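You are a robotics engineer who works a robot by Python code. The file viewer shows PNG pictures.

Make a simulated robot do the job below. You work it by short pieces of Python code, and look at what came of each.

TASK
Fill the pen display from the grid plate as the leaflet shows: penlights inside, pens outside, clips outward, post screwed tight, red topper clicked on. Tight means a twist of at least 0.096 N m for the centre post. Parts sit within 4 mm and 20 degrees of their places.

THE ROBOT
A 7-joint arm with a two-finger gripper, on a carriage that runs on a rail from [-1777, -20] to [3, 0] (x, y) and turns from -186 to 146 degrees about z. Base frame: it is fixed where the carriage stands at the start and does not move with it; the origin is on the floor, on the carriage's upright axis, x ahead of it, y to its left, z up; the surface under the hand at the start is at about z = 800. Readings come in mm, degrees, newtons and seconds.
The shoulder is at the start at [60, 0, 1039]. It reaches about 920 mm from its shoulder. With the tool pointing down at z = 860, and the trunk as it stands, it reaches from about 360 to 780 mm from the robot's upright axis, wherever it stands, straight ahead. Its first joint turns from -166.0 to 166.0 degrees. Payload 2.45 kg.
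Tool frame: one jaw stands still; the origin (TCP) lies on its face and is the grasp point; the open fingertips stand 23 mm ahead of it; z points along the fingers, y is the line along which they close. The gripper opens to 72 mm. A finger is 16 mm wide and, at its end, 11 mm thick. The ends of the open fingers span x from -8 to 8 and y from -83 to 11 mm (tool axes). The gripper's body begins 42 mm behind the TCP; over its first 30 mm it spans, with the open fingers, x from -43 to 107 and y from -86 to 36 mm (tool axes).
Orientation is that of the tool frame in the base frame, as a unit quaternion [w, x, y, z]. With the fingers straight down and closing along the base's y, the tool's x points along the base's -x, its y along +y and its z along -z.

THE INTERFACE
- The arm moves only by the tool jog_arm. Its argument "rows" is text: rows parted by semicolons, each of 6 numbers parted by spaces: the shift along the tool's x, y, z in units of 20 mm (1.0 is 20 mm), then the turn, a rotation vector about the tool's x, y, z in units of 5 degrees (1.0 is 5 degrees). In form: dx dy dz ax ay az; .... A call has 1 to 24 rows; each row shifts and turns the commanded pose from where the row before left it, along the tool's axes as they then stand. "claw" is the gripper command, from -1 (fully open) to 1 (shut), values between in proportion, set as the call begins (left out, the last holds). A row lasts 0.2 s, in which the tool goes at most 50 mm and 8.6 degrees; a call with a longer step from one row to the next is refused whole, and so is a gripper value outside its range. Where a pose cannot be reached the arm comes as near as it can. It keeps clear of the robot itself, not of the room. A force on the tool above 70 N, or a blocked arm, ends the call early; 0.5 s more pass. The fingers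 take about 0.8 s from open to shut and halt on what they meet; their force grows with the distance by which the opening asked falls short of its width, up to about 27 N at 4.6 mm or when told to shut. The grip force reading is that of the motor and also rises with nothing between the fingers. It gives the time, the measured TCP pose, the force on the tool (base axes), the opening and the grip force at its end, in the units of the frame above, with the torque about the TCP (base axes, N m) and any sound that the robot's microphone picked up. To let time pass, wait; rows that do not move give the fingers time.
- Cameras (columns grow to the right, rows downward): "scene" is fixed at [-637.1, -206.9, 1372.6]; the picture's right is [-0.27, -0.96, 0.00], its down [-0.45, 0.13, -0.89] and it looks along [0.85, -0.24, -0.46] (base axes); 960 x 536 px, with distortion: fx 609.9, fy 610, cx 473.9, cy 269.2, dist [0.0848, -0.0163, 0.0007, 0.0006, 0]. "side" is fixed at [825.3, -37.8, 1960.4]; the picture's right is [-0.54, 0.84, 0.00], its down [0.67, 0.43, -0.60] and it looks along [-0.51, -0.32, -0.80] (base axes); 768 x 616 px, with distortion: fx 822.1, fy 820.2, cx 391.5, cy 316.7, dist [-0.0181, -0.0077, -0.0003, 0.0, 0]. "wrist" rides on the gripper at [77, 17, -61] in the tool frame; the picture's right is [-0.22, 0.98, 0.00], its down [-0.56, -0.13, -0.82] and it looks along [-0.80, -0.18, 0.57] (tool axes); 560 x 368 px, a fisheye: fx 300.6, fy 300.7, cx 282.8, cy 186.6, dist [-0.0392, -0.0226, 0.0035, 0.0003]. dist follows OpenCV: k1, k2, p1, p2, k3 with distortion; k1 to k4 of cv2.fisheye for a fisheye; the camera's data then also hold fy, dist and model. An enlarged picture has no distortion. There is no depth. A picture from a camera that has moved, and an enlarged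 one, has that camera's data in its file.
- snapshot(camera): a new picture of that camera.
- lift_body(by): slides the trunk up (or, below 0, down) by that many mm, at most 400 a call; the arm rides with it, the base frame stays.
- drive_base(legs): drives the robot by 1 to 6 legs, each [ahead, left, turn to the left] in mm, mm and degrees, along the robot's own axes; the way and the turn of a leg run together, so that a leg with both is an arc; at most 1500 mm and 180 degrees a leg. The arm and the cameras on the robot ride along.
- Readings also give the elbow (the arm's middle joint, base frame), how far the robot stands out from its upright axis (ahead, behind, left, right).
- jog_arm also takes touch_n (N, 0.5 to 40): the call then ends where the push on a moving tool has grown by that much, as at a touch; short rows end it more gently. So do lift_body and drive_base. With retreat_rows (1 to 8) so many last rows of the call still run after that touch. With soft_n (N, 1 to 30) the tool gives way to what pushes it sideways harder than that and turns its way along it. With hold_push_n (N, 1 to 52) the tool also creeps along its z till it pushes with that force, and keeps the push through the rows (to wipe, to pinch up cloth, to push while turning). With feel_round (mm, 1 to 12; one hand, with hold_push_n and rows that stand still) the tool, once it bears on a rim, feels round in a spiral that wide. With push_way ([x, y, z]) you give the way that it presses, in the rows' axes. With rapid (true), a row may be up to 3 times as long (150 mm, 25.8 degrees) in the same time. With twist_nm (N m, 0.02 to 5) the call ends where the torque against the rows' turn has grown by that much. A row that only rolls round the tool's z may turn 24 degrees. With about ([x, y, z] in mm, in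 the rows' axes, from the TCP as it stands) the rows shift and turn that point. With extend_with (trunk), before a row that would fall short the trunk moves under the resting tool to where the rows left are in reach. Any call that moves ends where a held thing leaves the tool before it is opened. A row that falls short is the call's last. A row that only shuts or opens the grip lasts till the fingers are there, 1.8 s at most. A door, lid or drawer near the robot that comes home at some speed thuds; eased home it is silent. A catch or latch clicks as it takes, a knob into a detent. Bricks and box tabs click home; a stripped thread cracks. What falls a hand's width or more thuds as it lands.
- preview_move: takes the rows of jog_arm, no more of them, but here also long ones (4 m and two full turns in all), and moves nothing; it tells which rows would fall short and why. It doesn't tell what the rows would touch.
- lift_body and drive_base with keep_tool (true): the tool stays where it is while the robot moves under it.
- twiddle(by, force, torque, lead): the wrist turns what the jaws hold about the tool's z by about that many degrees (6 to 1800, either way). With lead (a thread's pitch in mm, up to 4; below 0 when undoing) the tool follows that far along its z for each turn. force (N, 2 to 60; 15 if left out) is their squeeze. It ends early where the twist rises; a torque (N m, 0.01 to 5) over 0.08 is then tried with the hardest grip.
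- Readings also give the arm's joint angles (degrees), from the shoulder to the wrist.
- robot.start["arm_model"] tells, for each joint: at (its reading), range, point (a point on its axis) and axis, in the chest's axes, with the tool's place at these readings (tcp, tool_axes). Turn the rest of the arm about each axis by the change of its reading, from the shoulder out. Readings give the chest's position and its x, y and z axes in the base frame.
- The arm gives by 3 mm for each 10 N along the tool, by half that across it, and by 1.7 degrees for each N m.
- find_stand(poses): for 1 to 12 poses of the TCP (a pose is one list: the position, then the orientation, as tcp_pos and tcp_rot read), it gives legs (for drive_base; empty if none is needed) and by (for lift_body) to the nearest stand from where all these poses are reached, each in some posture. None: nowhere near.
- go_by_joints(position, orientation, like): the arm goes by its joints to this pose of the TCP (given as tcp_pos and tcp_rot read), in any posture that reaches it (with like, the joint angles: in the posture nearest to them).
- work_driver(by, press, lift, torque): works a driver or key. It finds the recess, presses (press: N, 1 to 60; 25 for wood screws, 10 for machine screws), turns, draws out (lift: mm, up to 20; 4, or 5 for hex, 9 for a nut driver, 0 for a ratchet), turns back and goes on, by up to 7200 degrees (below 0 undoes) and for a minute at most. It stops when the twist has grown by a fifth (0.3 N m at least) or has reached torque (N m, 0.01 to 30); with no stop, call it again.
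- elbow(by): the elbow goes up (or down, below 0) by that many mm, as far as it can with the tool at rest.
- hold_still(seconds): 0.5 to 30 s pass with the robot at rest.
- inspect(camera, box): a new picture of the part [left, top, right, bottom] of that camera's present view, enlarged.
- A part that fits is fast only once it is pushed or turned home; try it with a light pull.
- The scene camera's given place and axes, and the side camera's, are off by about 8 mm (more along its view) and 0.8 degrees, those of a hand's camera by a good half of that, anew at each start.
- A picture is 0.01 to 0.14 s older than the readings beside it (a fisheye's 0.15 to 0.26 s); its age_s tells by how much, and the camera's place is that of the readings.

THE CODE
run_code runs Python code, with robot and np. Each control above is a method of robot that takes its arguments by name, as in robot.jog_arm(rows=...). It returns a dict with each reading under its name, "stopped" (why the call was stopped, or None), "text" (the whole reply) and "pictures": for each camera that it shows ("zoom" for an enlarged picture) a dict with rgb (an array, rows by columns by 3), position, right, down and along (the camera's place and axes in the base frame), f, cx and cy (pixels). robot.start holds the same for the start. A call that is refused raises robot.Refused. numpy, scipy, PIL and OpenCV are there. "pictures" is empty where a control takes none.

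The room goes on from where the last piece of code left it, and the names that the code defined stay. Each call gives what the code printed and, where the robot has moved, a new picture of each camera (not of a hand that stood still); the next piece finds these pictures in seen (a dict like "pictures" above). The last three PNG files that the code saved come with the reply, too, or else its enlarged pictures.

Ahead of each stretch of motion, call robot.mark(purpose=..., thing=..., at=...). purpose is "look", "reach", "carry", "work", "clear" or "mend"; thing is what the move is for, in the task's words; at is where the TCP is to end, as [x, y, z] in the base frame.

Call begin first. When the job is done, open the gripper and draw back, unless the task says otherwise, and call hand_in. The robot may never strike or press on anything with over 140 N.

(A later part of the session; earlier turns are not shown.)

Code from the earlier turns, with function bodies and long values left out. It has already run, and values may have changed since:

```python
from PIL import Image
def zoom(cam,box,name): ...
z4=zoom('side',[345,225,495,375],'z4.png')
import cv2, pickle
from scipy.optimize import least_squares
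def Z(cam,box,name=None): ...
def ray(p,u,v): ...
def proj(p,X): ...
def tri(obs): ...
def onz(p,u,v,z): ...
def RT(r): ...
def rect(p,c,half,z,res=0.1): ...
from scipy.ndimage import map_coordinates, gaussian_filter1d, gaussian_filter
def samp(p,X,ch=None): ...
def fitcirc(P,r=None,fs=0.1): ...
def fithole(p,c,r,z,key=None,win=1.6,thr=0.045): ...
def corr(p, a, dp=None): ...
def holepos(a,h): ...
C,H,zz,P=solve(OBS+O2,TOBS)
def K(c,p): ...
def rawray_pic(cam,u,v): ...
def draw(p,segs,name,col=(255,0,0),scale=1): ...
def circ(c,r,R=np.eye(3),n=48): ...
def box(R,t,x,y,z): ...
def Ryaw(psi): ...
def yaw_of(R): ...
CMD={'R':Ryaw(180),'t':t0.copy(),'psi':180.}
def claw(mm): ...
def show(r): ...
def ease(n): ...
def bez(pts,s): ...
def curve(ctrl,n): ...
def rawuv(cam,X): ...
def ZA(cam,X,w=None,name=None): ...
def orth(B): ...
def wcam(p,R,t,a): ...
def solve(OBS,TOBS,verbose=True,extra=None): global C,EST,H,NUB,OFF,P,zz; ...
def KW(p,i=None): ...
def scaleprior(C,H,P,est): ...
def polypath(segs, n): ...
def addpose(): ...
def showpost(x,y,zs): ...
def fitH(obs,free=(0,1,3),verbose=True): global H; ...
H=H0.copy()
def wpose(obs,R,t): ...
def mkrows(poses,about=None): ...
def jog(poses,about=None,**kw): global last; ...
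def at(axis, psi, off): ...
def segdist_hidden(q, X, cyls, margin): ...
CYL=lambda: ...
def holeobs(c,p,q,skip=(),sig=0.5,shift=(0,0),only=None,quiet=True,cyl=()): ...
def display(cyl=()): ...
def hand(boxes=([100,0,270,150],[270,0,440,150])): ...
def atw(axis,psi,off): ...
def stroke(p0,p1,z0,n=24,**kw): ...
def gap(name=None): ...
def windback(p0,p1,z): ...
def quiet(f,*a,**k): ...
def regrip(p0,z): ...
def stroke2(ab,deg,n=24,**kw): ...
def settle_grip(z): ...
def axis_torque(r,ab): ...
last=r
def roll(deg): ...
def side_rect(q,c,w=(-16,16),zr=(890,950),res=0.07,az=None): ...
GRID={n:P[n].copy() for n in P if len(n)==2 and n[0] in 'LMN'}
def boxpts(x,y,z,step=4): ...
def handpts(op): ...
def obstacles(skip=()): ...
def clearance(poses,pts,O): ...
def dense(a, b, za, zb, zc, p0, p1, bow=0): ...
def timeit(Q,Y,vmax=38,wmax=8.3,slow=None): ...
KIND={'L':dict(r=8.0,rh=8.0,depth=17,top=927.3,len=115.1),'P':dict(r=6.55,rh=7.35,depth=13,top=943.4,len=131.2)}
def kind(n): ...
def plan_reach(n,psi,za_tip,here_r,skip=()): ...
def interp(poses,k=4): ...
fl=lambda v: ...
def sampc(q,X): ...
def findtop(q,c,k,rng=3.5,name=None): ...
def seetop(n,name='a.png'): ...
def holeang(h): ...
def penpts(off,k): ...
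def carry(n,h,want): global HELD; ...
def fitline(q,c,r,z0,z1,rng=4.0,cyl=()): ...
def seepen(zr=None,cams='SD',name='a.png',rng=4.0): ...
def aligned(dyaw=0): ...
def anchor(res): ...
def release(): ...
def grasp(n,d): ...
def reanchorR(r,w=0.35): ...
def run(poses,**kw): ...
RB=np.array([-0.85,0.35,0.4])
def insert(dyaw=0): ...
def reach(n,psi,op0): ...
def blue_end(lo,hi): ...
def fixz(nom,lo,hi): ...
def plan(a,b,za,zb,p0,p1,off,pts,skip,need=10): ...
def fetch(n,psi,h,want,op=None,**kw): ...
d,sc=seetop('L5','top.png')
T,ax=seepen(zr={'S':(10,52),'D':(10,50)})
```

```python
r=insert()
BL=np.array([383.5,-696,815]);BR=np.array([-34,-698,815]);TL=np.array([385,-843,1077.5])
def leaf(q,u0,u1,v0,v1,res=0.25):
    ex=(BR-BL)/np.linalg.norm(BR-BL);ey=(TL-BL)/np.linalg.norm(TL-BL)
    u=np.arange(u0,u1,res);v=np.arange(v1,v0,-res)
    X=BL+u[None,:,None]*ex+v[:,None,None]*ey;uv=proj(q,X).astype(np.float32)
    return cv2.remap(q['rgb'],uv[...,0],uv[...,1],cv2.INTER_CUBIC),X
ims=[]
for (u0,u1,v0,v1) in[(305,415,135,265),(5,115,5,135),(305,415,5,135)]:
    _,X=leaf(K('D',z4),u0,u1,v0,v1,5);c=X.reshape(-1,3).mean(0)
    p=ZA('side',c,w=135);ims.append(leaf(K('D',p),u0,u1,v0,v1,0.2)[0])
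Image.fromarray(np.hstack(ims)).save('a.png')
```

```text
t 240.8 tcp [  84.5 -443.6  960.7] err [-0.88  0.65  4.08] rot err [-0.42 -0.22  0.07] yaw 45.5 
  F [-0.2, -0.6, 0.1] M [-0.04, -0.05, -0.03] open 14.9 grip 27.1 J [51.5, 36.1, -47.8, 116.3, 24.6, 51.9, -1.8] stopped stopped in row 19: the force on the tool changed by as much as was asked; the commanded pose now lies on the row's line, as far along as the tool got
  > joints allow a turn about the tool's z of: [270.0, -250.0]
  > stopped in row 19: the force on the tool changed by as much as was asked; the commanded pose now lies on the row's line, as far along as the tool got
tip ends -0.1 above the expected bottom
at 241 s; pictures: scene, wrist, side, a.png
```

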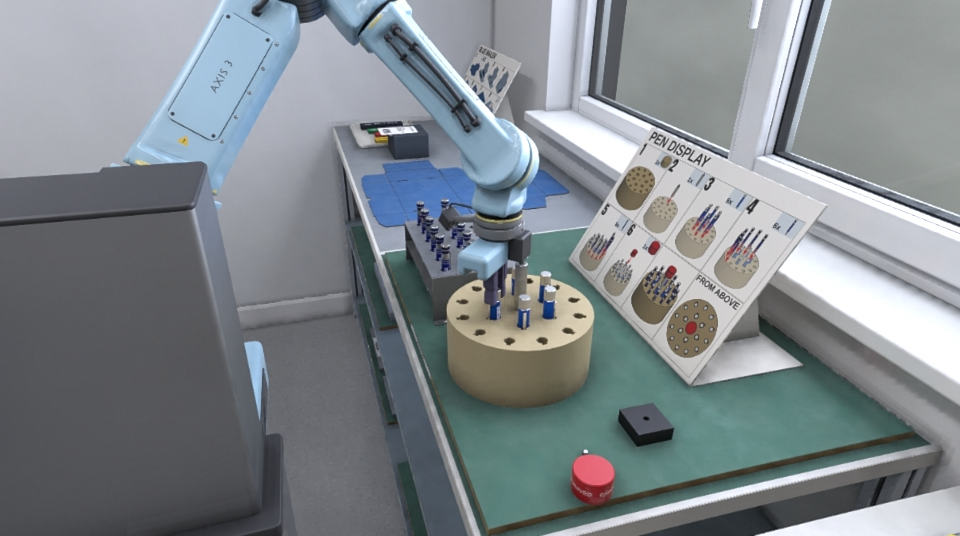

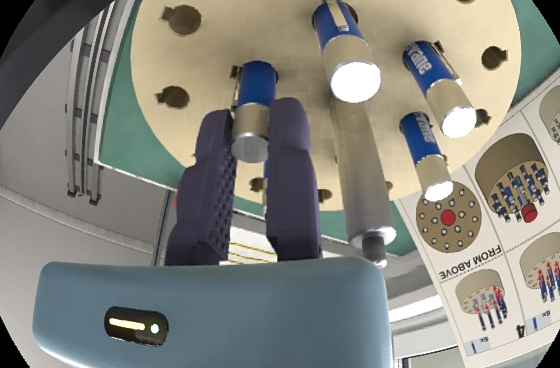

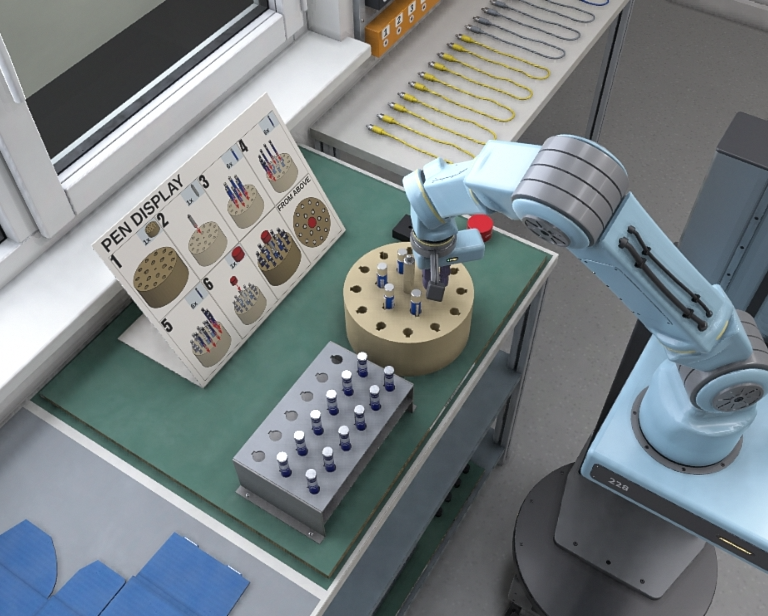

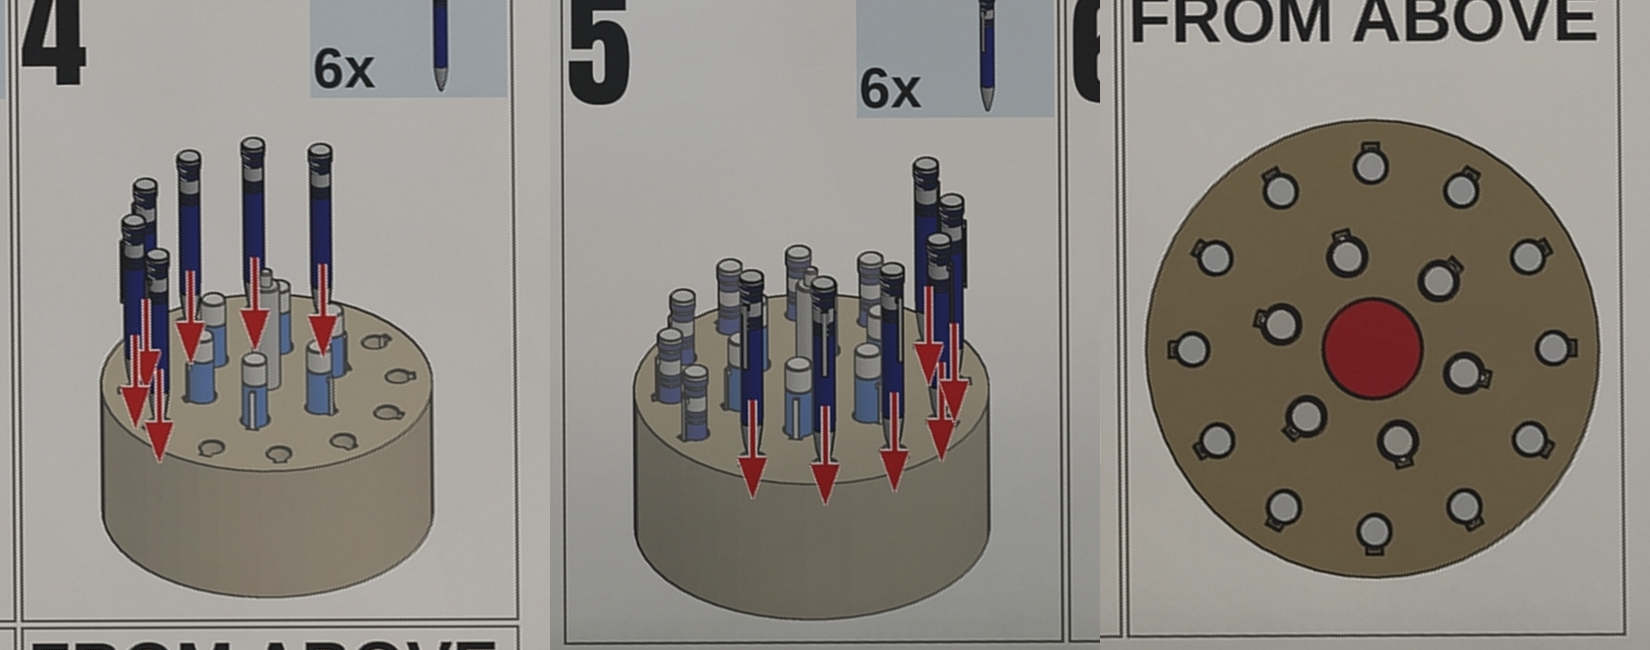

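```python
KIND['P']['depth']=14
op=release()
reach('M0',65,op)
reanchorR(last);CMD['t'][2]+=0.3*(RT(last)[1][2]-RB[2]-CMD['t'][2])
d,sc=seetop('M0','top.png')
assert sc>0.3 and np.linalg.norm(d)<3.4
r=grasp('M0',d)
w=Z('wrist',[175,60,325,210],'b.png')
```

```text
plan up 20 down 0 zc 1010 bow 0 clear 10.8 10.3 rows 10
t 244.6 tcp [ 274.5 -459.8  973.8] err [0.17 2.27 0.4 ] rot err [ 0.04  0.16 -0.32] yaw 64.7 
  F [-0.9, -0.2, 0.3] M [-0.02, 0.03, 0.0] open 23.8 grip 0.1 J [36.3, 39.7, -42.4, 102.4, 17.1, 59.9, 5.5] stopped None
  > mean force: [0.06, -0.17, -0.08]
  > joints allow a turn about the tool's z of: [250.0, -240.0]
top seen at [ 0.15 -1.05  0.  ] score 0.68
t 246.6 tcp [ 268.6 -460.3  952.2] err [-1.38 -0.26 -0.2 ] rot err [0.   0.   0.09] yaw 65.1 
  F [0.6, 0.8, -0.2] M [0.01, 0.02, 0.0] open 13.5 grip 26.6 J [37.8, 41.0, -40.7, 103.9, 20.1, 56.5, 4.1] stopped None
  > mean force: [-0.07, 0.09, 0.21]
  > joints allow a turn about the tool's z of: [250.0, -240.0]
at 247 s; pictures: scene, wrist, side, top.png, b.png
```

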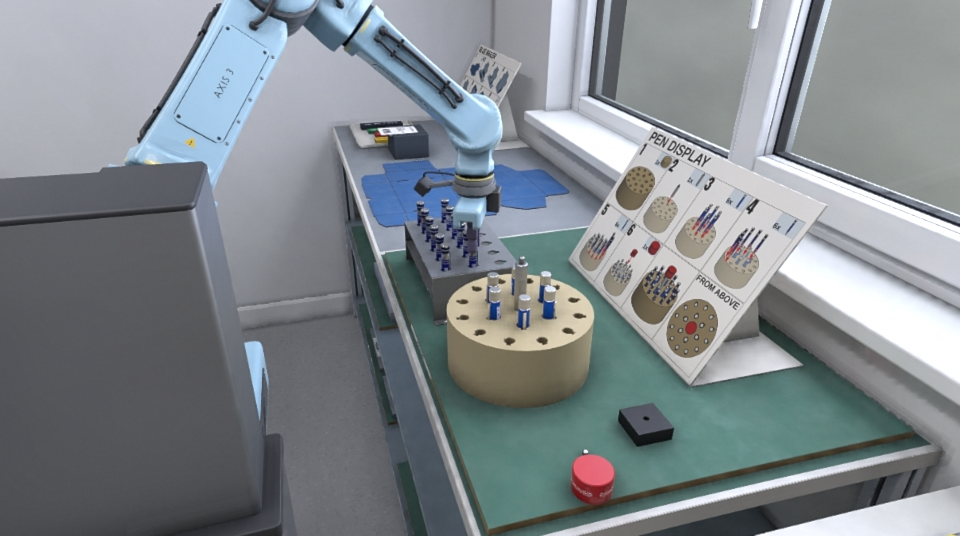

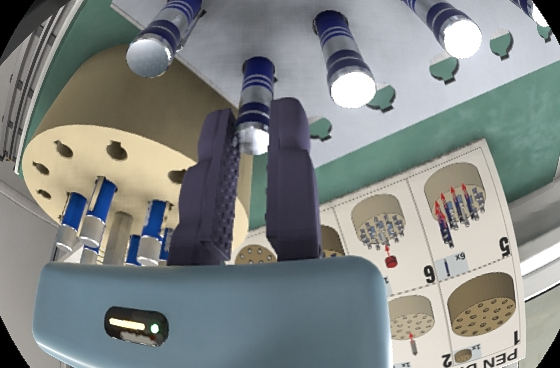

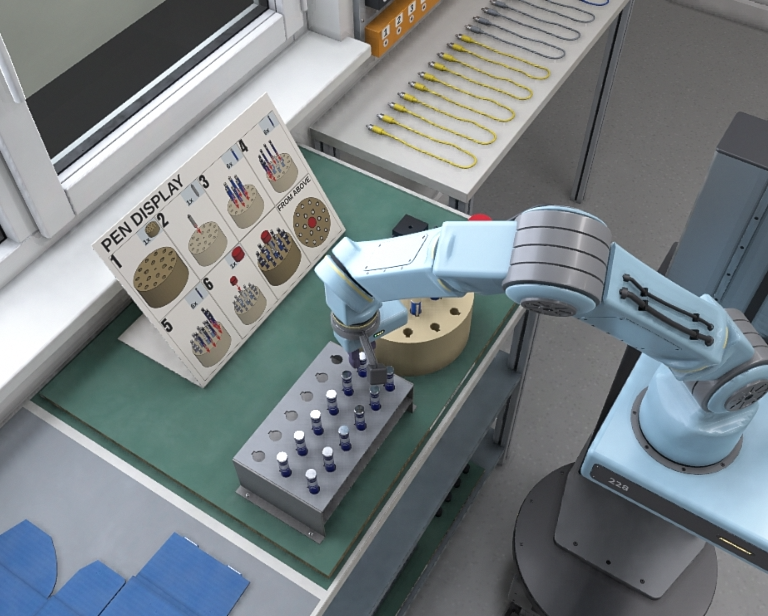

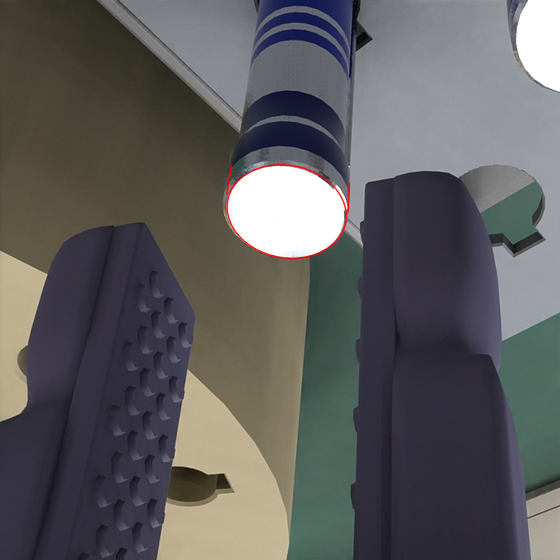

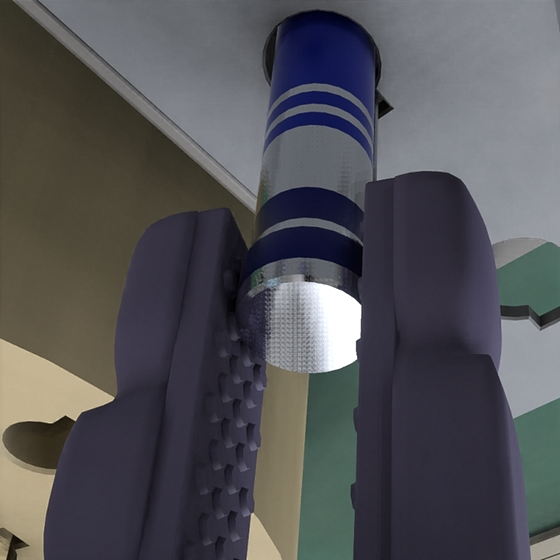

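```python
r=carry('M0','o9',65)
T,ax=seepen();blue_end(5,35);
```

```text
plan up 0 down 0 zc 930 bow 0 clear 14.4 14.5 rows 12
psi 65.0 -> 65.5 clear 8.0
t 249.7 tcp [  96.5 -570.9 1056.5] err [-2.75 -1.3   0.09] rot err [ 0.03 -0.25  0.19] yaw 65.7 
  F [-0.3, -0.4, 0.0] M [0.01, -0.01, -0.02] open 13.5 grip 26.9 J [61.8, 41.1, -42.2, 81.4, 5.4, 81.0, -16.1] stopped None
  > mean force: [-0.47, 0.09, -0.16]
  > joints allow a turn about the tool's z of: [260.0, -190.0]
   S s -0.02 slope 0.09 deg r 6.45 q 0.45 0.44
   D s -0.06 slope -0.32 deg r 6.30 q 0.39 0.40
tip - hole [-0.12  0.17  8.  ] lean deg [ 0.24 -0.22]
   blue ends at [[29.6  29.4 ]
 [ 3.89  3.53]]
at 250 s; pictures: scene, wrist, side, a.png
```

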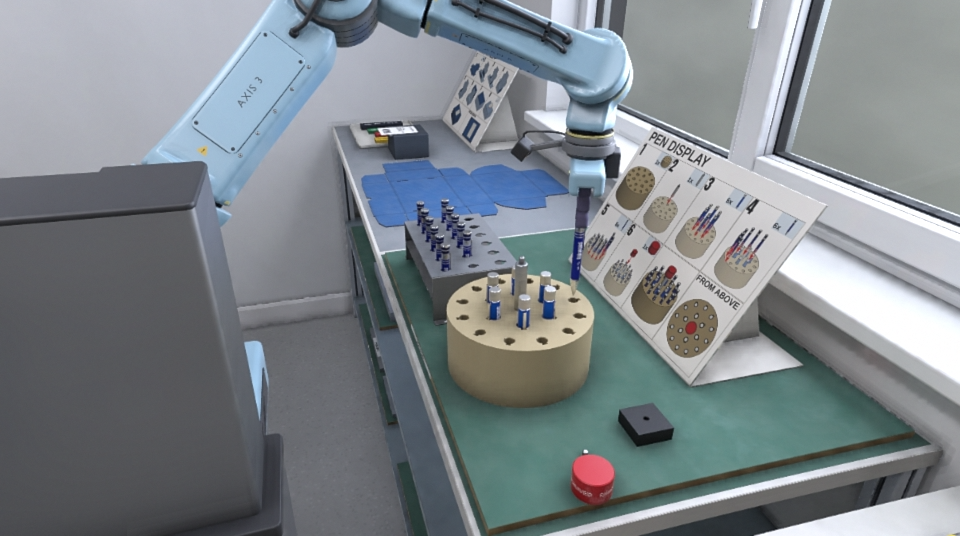

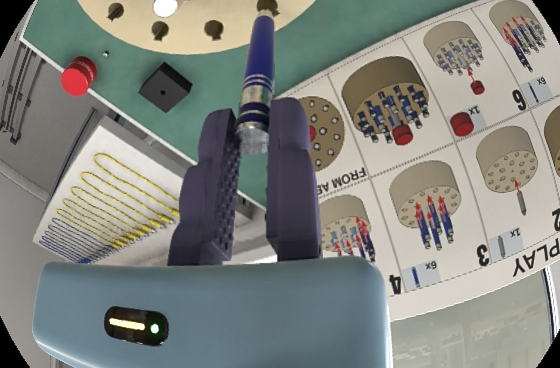

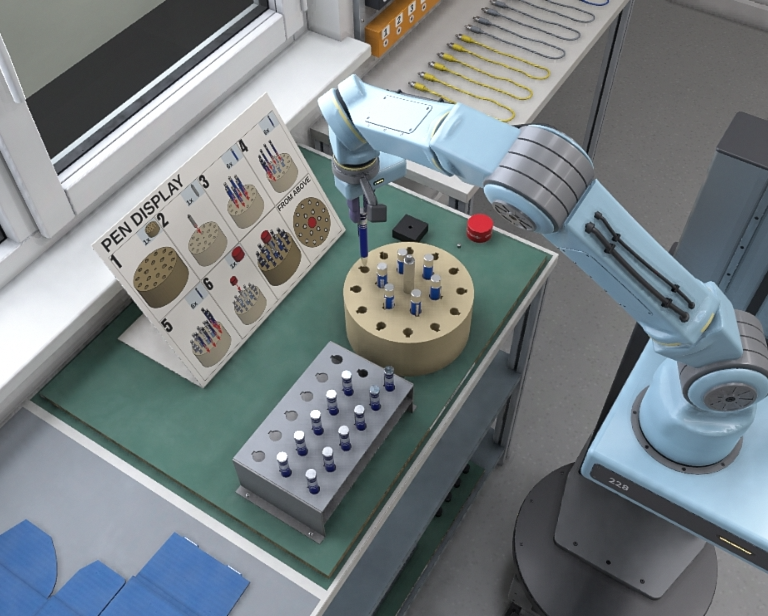

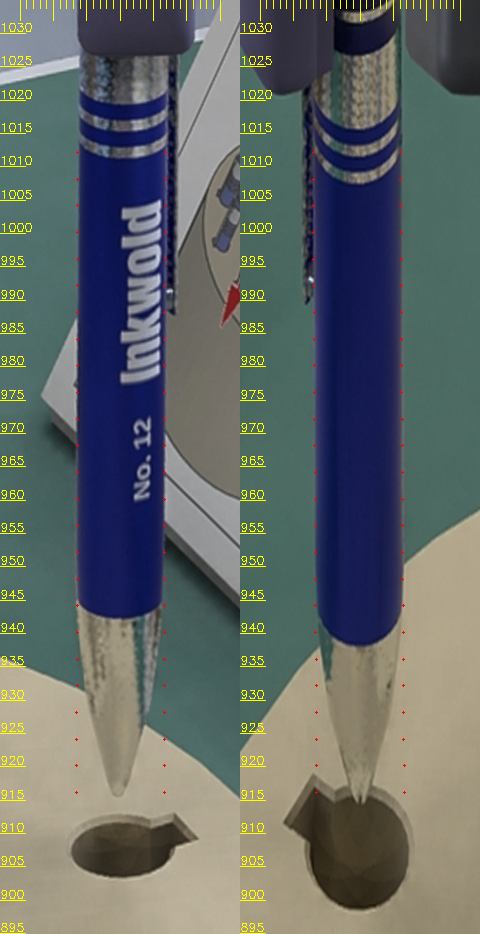

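```python
ZP={'S':(32,72),'D':(30,68)}
T,ax=seepen(zr=ZP);fixz(29.7,22,37)
try: r=insert()
except RuntimeError as e: print(e)
a1=ZA('scene',holepos(H,'o9')+[0,0,25],w=100,name='a.png');a2=ZA('side',holepos(H,'o9')+[0,0,25],w=72,name='b.png')
```

```text
S s 0.00 slope 0.00 deg r 6.50 q 0.50 0.50
   D s -0.08 slope -0.28 deg r 6.35 q 0.40 0.40
tip - hole [-0.16  0.08  8.  ] lean deg [ 0.28 -0.14]
   blue ends at [[29.6  29.35]
 [ 3.87  3.46]]
   dz -0.2
t 255.0 tcp [  98.8 -571.   961.3] err [ 0.07 -1.67  1.56] rot err [0.17 0.02 0.2 ] yaw 65.7 
  F [0.1, 0.7, 0.4] M [-0.02, -0.01, 0.0] open 13.5 grip 26.8 J [62.9, 47.3, -38.9, 88.0, 15.4, 66.8, -15.4] stopped stopped in row 19: the force on the tool changed by as much as was asked; the commanded pose now lies on the row's line, as far along as the tool got
  > joints allow a turn about the tool's z of: [260.0, -210.0]
  > stopped in row 19: the force on the tool changed by as much as was asked; the commanded pose now lies on the row's line, as far along as the tool got
tip ends -1.2 above the expected bottom
at 255 s; pictures: scene, wrist, side, a.png, b.png
```

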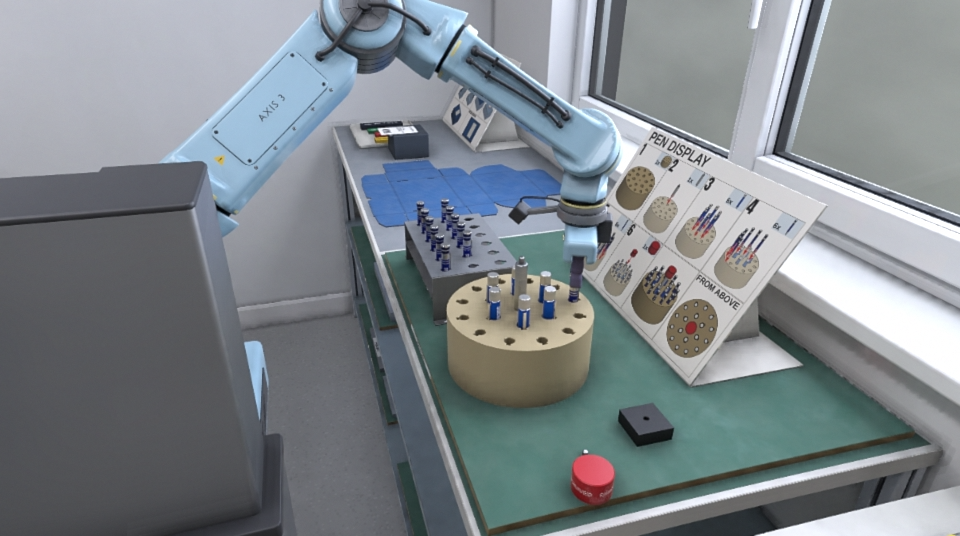

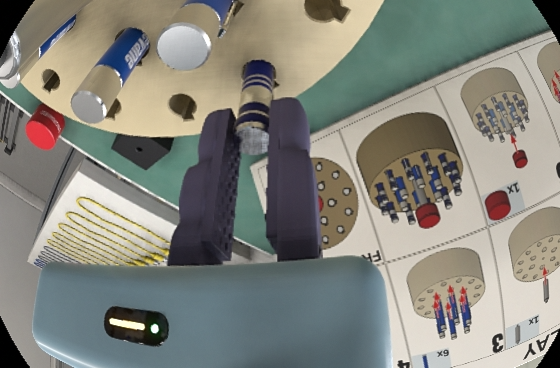

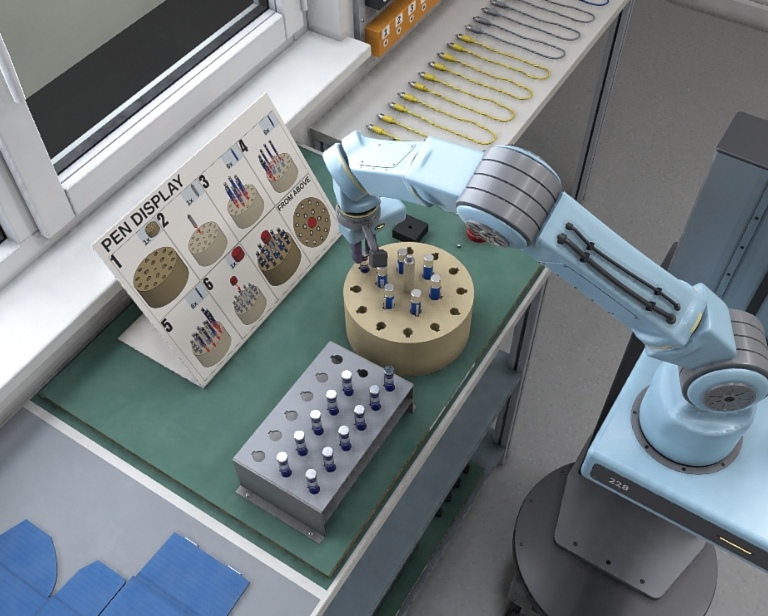

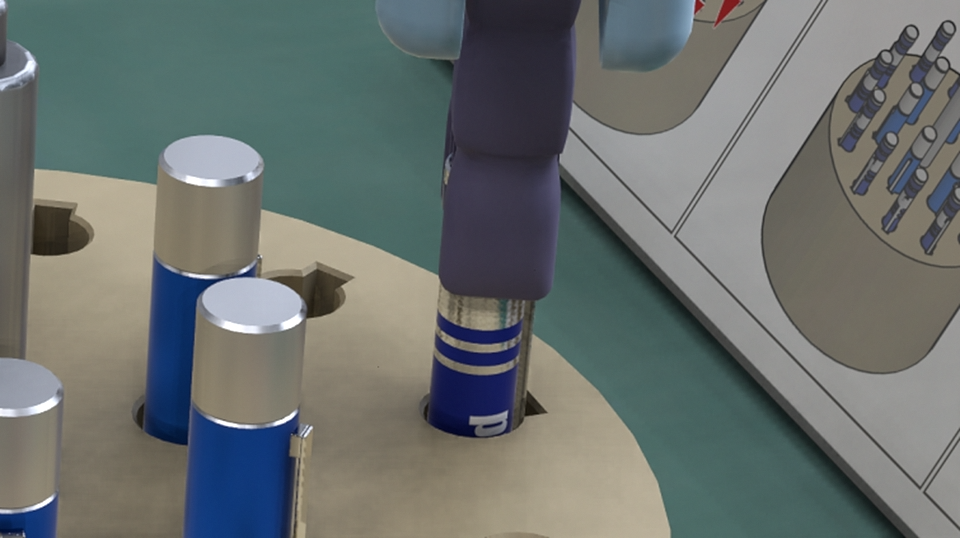

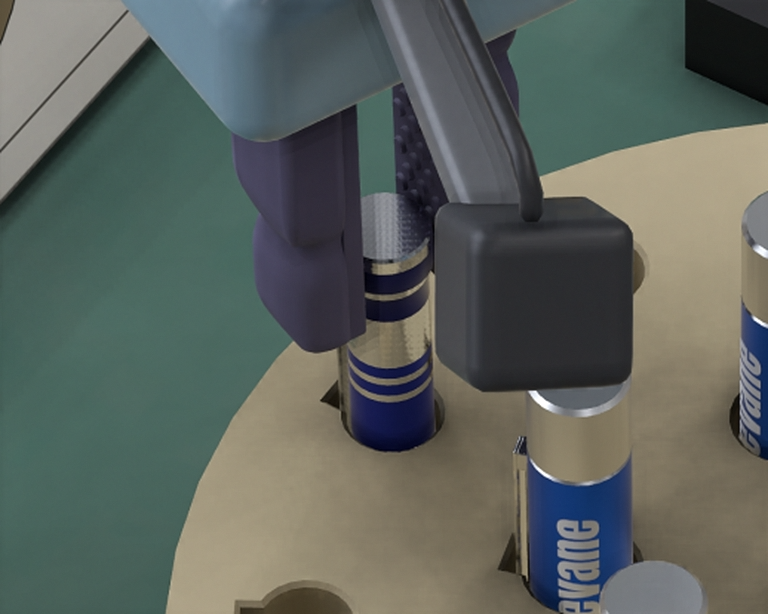

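```python
def pen(n,psi,h,want,zr=ZP):
    T,ax=fetch(n,psi,h,want,zr=zr);fixz(29.7,22,37)
pen('M1',70,'o10',100)
```

```text
plan up 0 down 0 zc 1030 bow 0 clear 14.1 11.0 rows 11
t 259.0 tcp [ 316.7 -463.5  971.1] err [ 1.86 -1.3  -2.3 ] rot err [ 0.07 -0.09 -0.04] yaw 70.0 
  F [-0.2, -0.2, -0.9] M [0.03, -0.01, -0.02] open 23.8 grip 0.0 J [35.1, 41.5, -39.6, 97.7, 15.5, 61.5, 5.9] stopped None
  > mean force: [0.05, -0.09, -0.49]
  > joints allow a turn about the tool's z of: [250.0, -240.0]
top seen at [-3.35  1.1   0.  ] score 0.65
Traceback (most recent call last):
  File "code61", line 3, in <module>
    pen('M1',70,'o10',100)
    ~~~^^^^^^^^^^^^^^^^^^^
  File "code61", line 2, in pen
    T,ax=fetch(n,psi,h,want,zr=zr);fixz(29.7,22,37)
         ~~~~~^^^^^^^^^^^^^^^^^^^^
  File "code56", line 6, in fetch
    assert sc>0.3 and np.linalg.norm(d)<3.4,'top not found'
           ^^^^^^^^^^^^^^^^^^^^^^^^^^^^^^^^
AssertionError: top not found
at 259 s; pictures: scene, wrist, side, top.png
```

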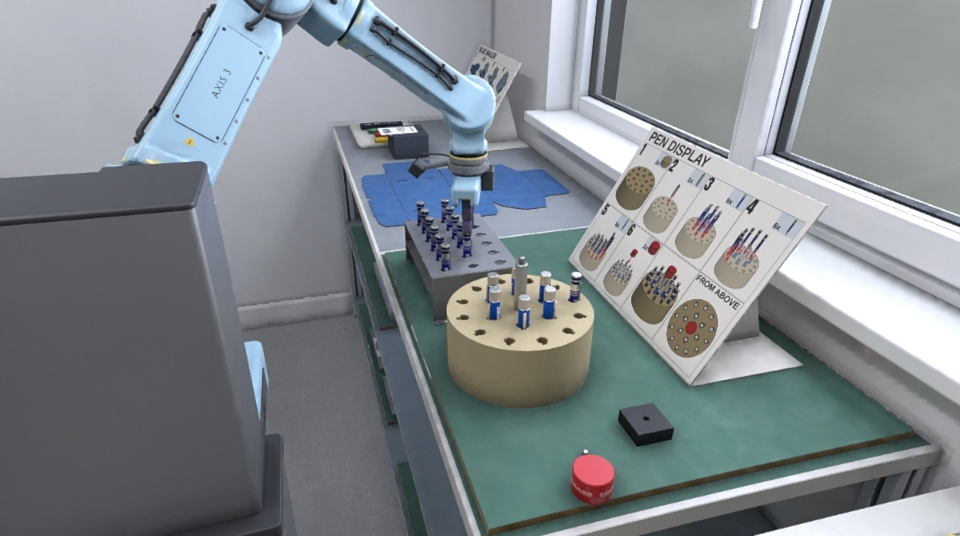

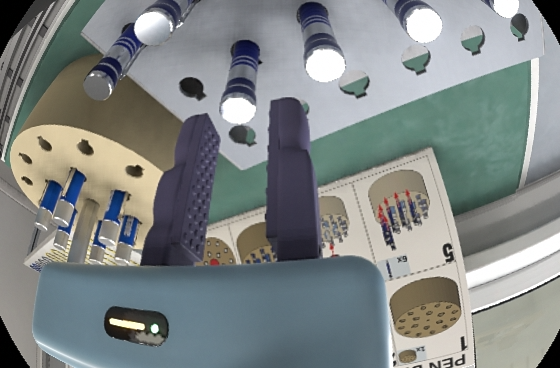

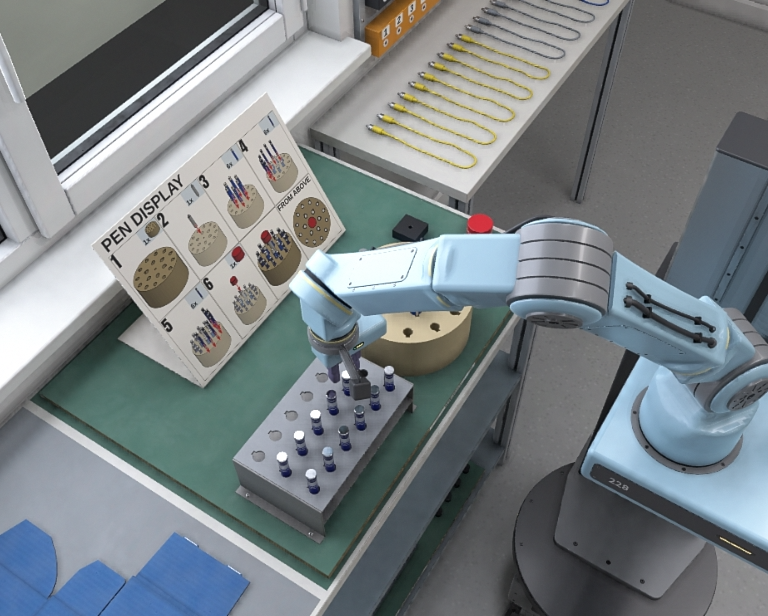

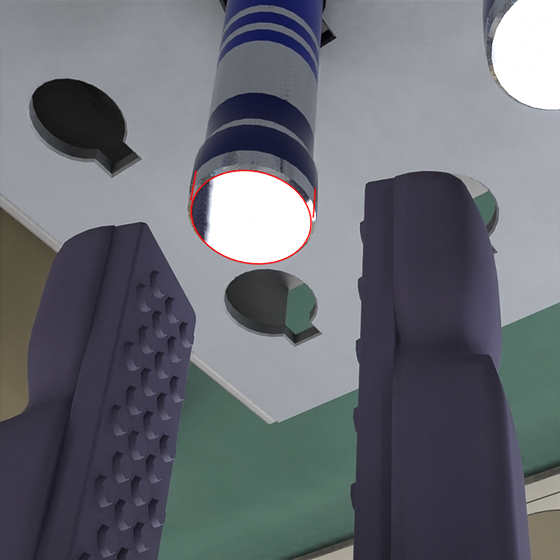

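```python
def seetop(n,name='a.png'):
    w=Z('wrist',[175,60,325,210]);q=wcam(w,CMD['R'],CMD['t'],C['W'])
    k=dict(kind(n));k['rh']=max(k['rh'],7.5)
    b,sc=findtop(q,GRID[n],k,rng=5,name=name)
    d=b-GRID[n];print('top seen at',d,'score %.2f'%sc,'reading says',-(RT(last)[1]-RB-CMD['t']));return d,sc
def fetch(n,psi,h,want,op=None,**kw):
    if op is None: op=release()
    CMD['t']=CMD['t']+0.4*(RT(last)[1]-RB-CMD['t'])
    reach(n,psi,op)
    reanchorR(last);CMD['t'][2]+=0.55*(RT(last)[1][2]-RB[2]-CMD['t'][2])
    d,sc=seetop(n,'top.png')
    assert sc>0.3 and np.linalg.norm((d+(RT(last)[1]-RB-CMD['t']))[:2])<3.2,'top not found'
    grasp(n,d);r=carry(n,h,want)
    return seepen(**kw)
CMD['t'][2]+=0.5*(RT(last)[1][2]-RB[2]-CMD['t'][2])
d,sc=seetop('M1','top.png')
grasp('M1',d);r=carry('M1','o10',100)
T,ax=seepen(zr=ZP);fixz(29.7,22,37)
```

```text
top seen at [-2.55  2.    0.  ] score 0.73 reading says [-2.71  1.65  0.94]
t 260.6 tcp [ 308.1 -460.   954.2] err [-2.23  0.56  1.8 ] rot err [ 0.07 -0.09 -0.04] yaw 70.0 
  F [-0.6, -0.1, 0.5] M [-0.02, 0.03, -0.01] open 13.4 grip 26.6 J [35.9, 42.2, -38.6, 100.2, 18.0, 57.9, 5.0] stopped None
  > mean force: [-0.07, 0.06, -0.03]
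  > joints allow a turn about the tool's z of: [250.0, -240.0]
plan up 0 down 0 zc 930 bow 0 clear 22.8 19.0 rows 12
psi 70.0 -> 100.5 clear 8.0
t 263.7 tcp [ 138.3 -552.6 1057.7] err [-4.25  0.62  1.29] rot err [0.   0.   0.24] yaw 100.7 
  F [0.3, 0.8, 0.3] M [-0.01, -0.01, 0.02] open 13.4 grip 27.3 J [61.3, 36.8, -33.2, 85.1, 0.0, 76.1, -40.6] stopped None
  > mean force: [-0.2, 0.65, -0.45]
  > joints allow a turn about the tool's z of: [300.0, -170.0]
   S s -1.72 slope 0.83 deg r 6.55 q 0.49 0.42
   D s 3.68 slope 0.34 deg r 6.35 q 0.54 0.39
tip - hole [-1.25  3.28  8.  ] lean deg [-1.12 -0.4 ]
   blue ends at [[29.55 30.1 ]
 [ 3.69  3.47]]
   dz 0.1
at 264 s; pictures: scene, wrist, side, top.png, a.png
```

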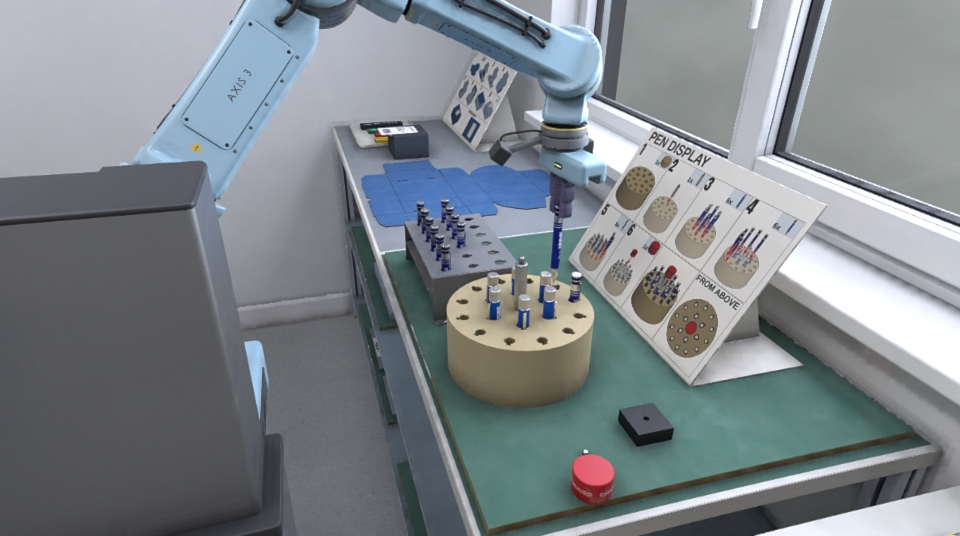

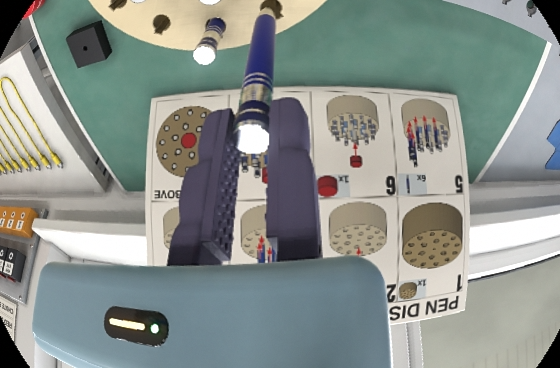

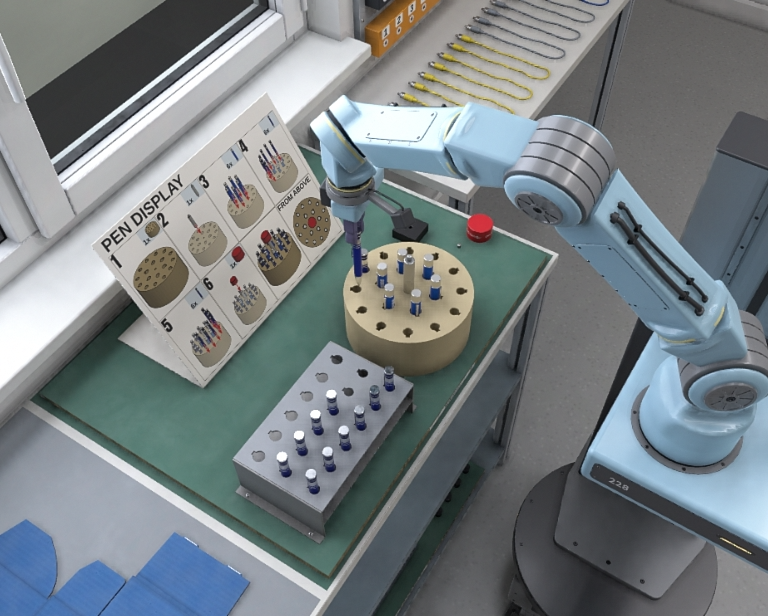

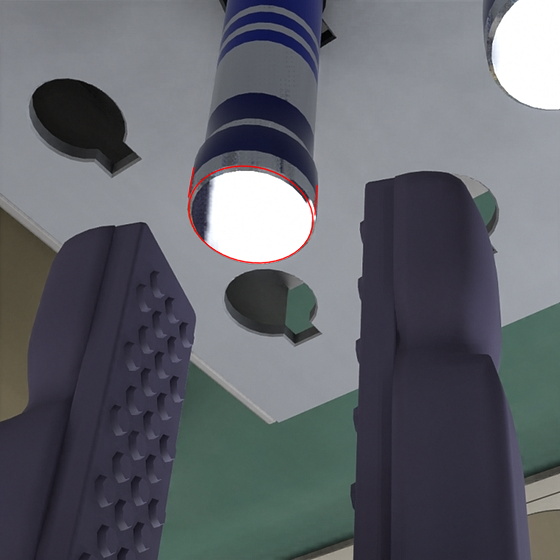

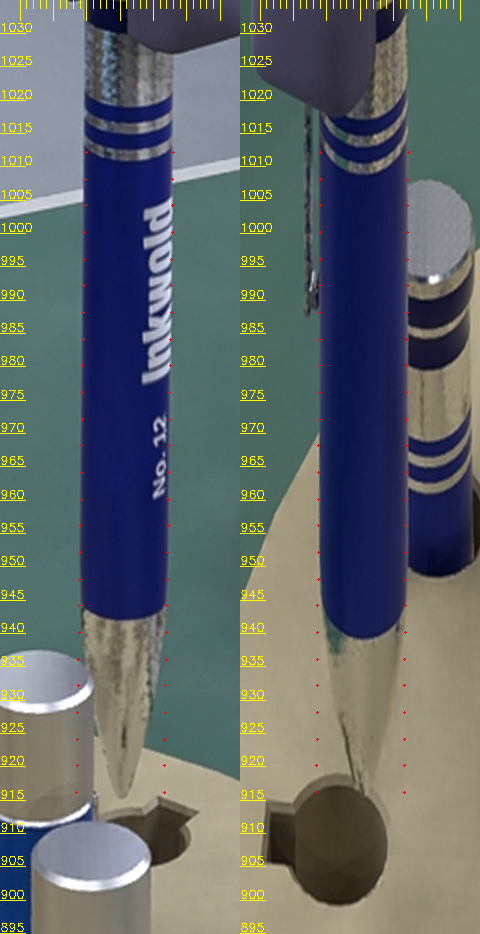

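```python
def pen(n,psi,h,want,zr=ZP):
    T,ax=fetch(n,psi,h,want,zr=zr,rng=6.0);fixz(29.7,22,37)
r=insert()
pen('M2',80,'o11',140)
```

```text
t 268.5 tcp [ 143.  -554.8  961.3] err [-3.54  0.73  1.77] rot err [ 0.24 -0.24  0.08] yaw 100.6 
  F [0.8, -0.3, 0.0] M [0.0, -0.04, 0.0] open 13.4 grip 26.9 J [62.0, 43.7, -30.6, 90.7, 8.5, 61.4, -38.1] stopped None
  > joints allow a turn about the tool's z of: [300.0, -180.0]
tip ends -2.1 above the expected bottom
plan up 0 down 0 zc 1030 bow 0 clear 14.0 14.6 rows 11
t 272.4 tcp [ 354.9 -460.2  973.8] err [-0.47 -0.55  0.4 ] rot err [-0.07  0.09  0.18] yaw 80.2 
  F [0.3, -0.4, 0.2] M [0.0, 0.0, -0.03] open 23.4 grip 0.0 J [33.1, 42.7, -37.8, 93.8, 13.3, 63.6, 0.6] stopped None
  > mean force: [0.16, -0.41, -0.28]
  > joints allow a turn about the tool's z of: [250.0, -230.0]
top seen at [-0.5  0.2  0. ] score 0.71 reading says [-0.38  0.9  -0.  ]
t 274.1 tcp [ 349.4 -457.7  952.9] err [-1.24  1.12  0.5 ] rot err [-0.07  0.09 -0.23] yaw 79.8 
  F [-0.3, 0.6, -0.1] M [-0.01, 0.0, 0.02] open 13.8 grip 26.4 J [33.8, 43.9, -37.0, 95.7, 15.9, 60.1, 0.5] stopped None
  > mean force: [-0.07, -0.42, -0.03]
  > joints allow a turn about the tool's z of: [250.0, -230.0]
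plan up 0 down 0 zc 930 bow 0 clear 22.8 18.9 rows 14
psi 80.0 -> 140.5 clear 8.0
t 277.6 tcp [ 168.9 -515.6 1055.5] err [-2.18  1.55 -0.91] rot err [-0.19 -0.18 -0.35] yaw 140.1 
  F [-0.6, 0.5, 0.2] M [0.0, -0.02, -0.01] open 13.8 grip 27.1 J [61.6, 30.9, -24.3, 92.7, -4.9, 69.7, -69.5] stopped None
  > mean force: [0.09, -0.1, -0.18]
  > joints allow a turn about the tool's z of: [340.0, -140.0]
   S s -1.36 slope 1.17 deg r 6.50 q 0.49 0.47
   D s 3.94 slope -0.30 deg r 6.40 q 0.40 0.51
tip - hole [-2.3   3.52  8.  ] lean deg [-0.79 -0.94]
   blue ends at [[28.85 29.1 ]
 [ 3.33  3.45]]
   dz -0.7
at 278 s; pictures: scene, wrist, side, top.png, a.png
```

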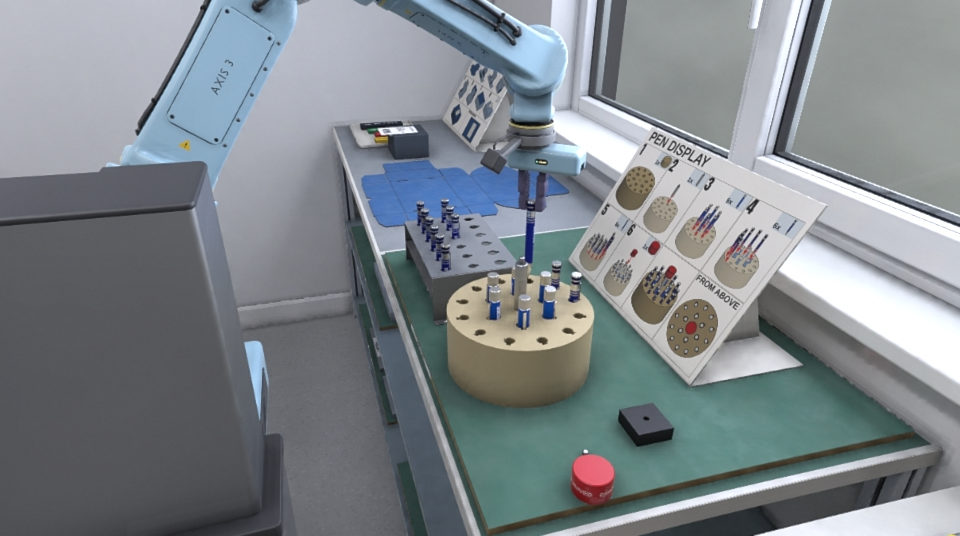

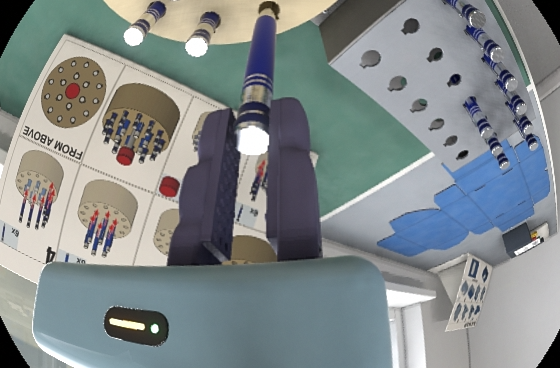

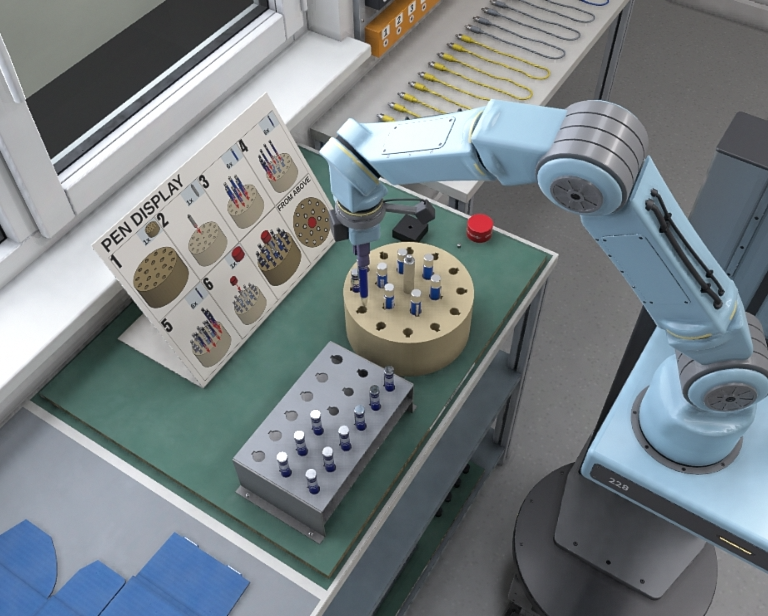

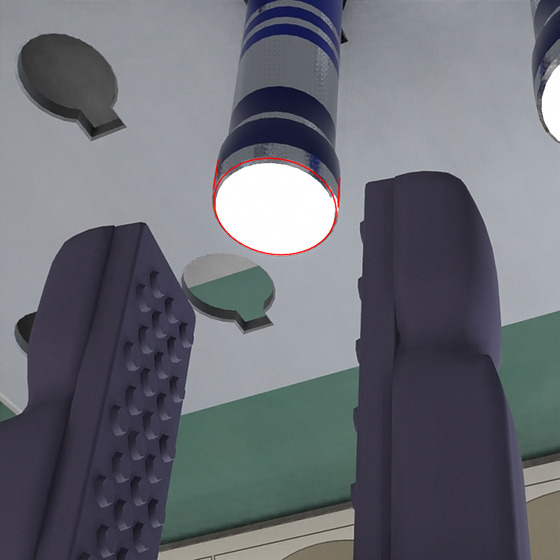

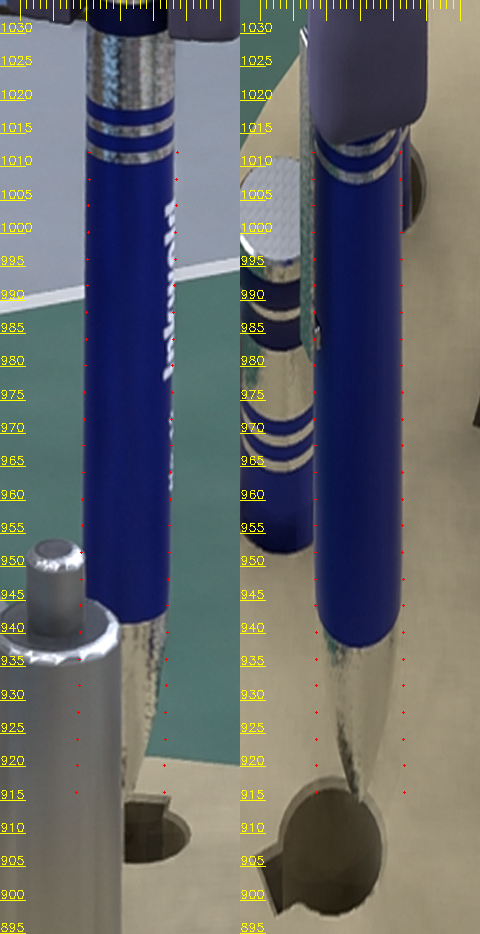

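```python
def topheight(h):
    k=dict(KIND['L' if h[0]=='i' else 'P']);k['rh']=max(k['rh'],7.5);c=holepos(H,h);c[2]=953;ob=[];scs=[]
    for cm in 'SD':
        q=K(cm,ZA('scene' if cm=='S' else 'side',c,w=80 if cm=='S' else 64))
        b,sc=findtop(q,c,k,rng=5);ob.append((q,*proj(q,b)));scs.append(sc)
    X,res=tri(ob);print(h,'top',X-holepos(H,h),'res %.2f'%res[0],np.round(scs,2));return X
for h in('o9','o10','i3','i2','i1','i0'): topheight(h)
ZP={'S':(34,92),'D':(31,88)}
T,ax=seepen(zr=ZP,rng=6)
```

```text
o9 top [ 1.45 -3.56 43.53] res 0.76 [0.65 0.27]
o10 top [-0.11 -0.61 43.9 ] res 0.10 [0.57 0.46]
i3 top [-0.38 -0.05 46.  ] res 0.02 [0.7 0.5]
i2 top [-0.63 -0.43 45.97] res 0.02 [0.49 0.51]
i1 top [ 0.39 -0.33 45.84] res 0.01 [0.57 0.47]
i0 top [-0.33  0.   45.81] res 0.01 [0.67 0.49]
   S s -1.50 slope 0.14 deg r 6.30 q 0.55 0.50
   D s 3.92 slope -0.18 deg r 6.45 q 0.43 0.49
tip - hole [-2.94  2.95  7.27] lean deg [ 0.07 -0.18]
at 278 s; pictures: a.png
```

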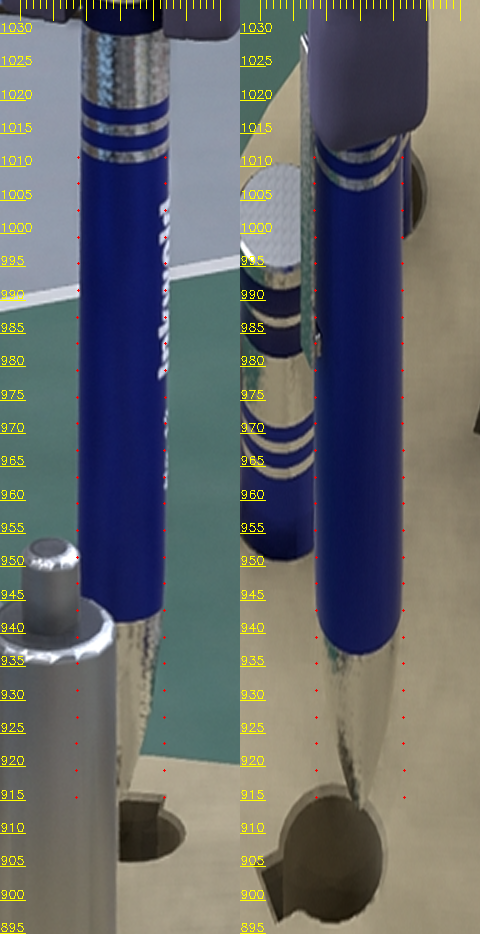

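```python
_fitline=fitline
def fitline(q,c,r,z0,z1,rng=4.0,cyl=()):
    f=_fitline(q,c,r,z0,z1,rng);e=np.r_[f['e'],0];z=np.arange(z0,z1,0.75);zc=f['zc']
    s0,k,rr=f['s'],f['k'],f['r']
    if 'lin' not in q: q['lin']=cv2.GaussianBlur(q['rgb'].astype(np.float32),(0,0),0.7)
    for it in range(2):
        rows=[];u=np.arange(-0.9,0.9,0.04)
        for sg in(-1,1):
            s=(s0+k*(z-zc))[:,None]+sg*(rr+u[None,:])
            X=np.array([c[0],c[1],0])+s[...,None]*e+z[:,None,None]*np.array([0,0,1.])
            uv=proj(q,X.reshape(-1,3))
            I=np.stack([map_coordinates(q['lin'][...,ch],[uv[:,1],uv[:,0]],order=1,mode='nearest') for ch in range(3)],-1).reshape(X.shape)
            I=gaussian_filter1d(I,2,axis=1);G=np.gradient(I[...,1],axis=1)/0.04   # green rises outward from the blue barrel
            for j in range(len(z)):
                i=np.argmax(G[j])
                if 2<i<len(u)-3 and G[j,i]>35: rows.append((z[j]-zc,sg,s[j,i]))
        A=np.array(rows)
        if min((A[:,1]==1).sum(),(A[:,1]==-1).sum())<12: print('   (coarse fit only)');return f
        sol=least_squares(lambda a:np.r_[a[0]+a[1]*A[:,0]+a[2]*A[:,1]-A[:,2],(a[2]-r)*1.0],[s0,k,rr],loss='cauchy',f_scale=0.08)
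        s0,k,rr=sol.x
    f.update(s=s0,k=k,r=rr,qual=((abs(sol.fun[:-1][A[:,1]==-1])<0.15).sum()/len(z),(abs(sol.fun[:-1][A[:,1]==1])<0.15).sum()/len(z)));return f
T,ax=seepen(zr=ZP,rng=6)
```

```text
S s -1.39 slope 0.34 deg r 6.48 q 0.99 0.49
   D s 3.84 slope -0.16 deg r 6.53 q 0.62 0.91
tip - hole [-2.73  2.98  7.27] lean deg [-0.15 -0.3 ]
at 278 s; pictures: a.png
```

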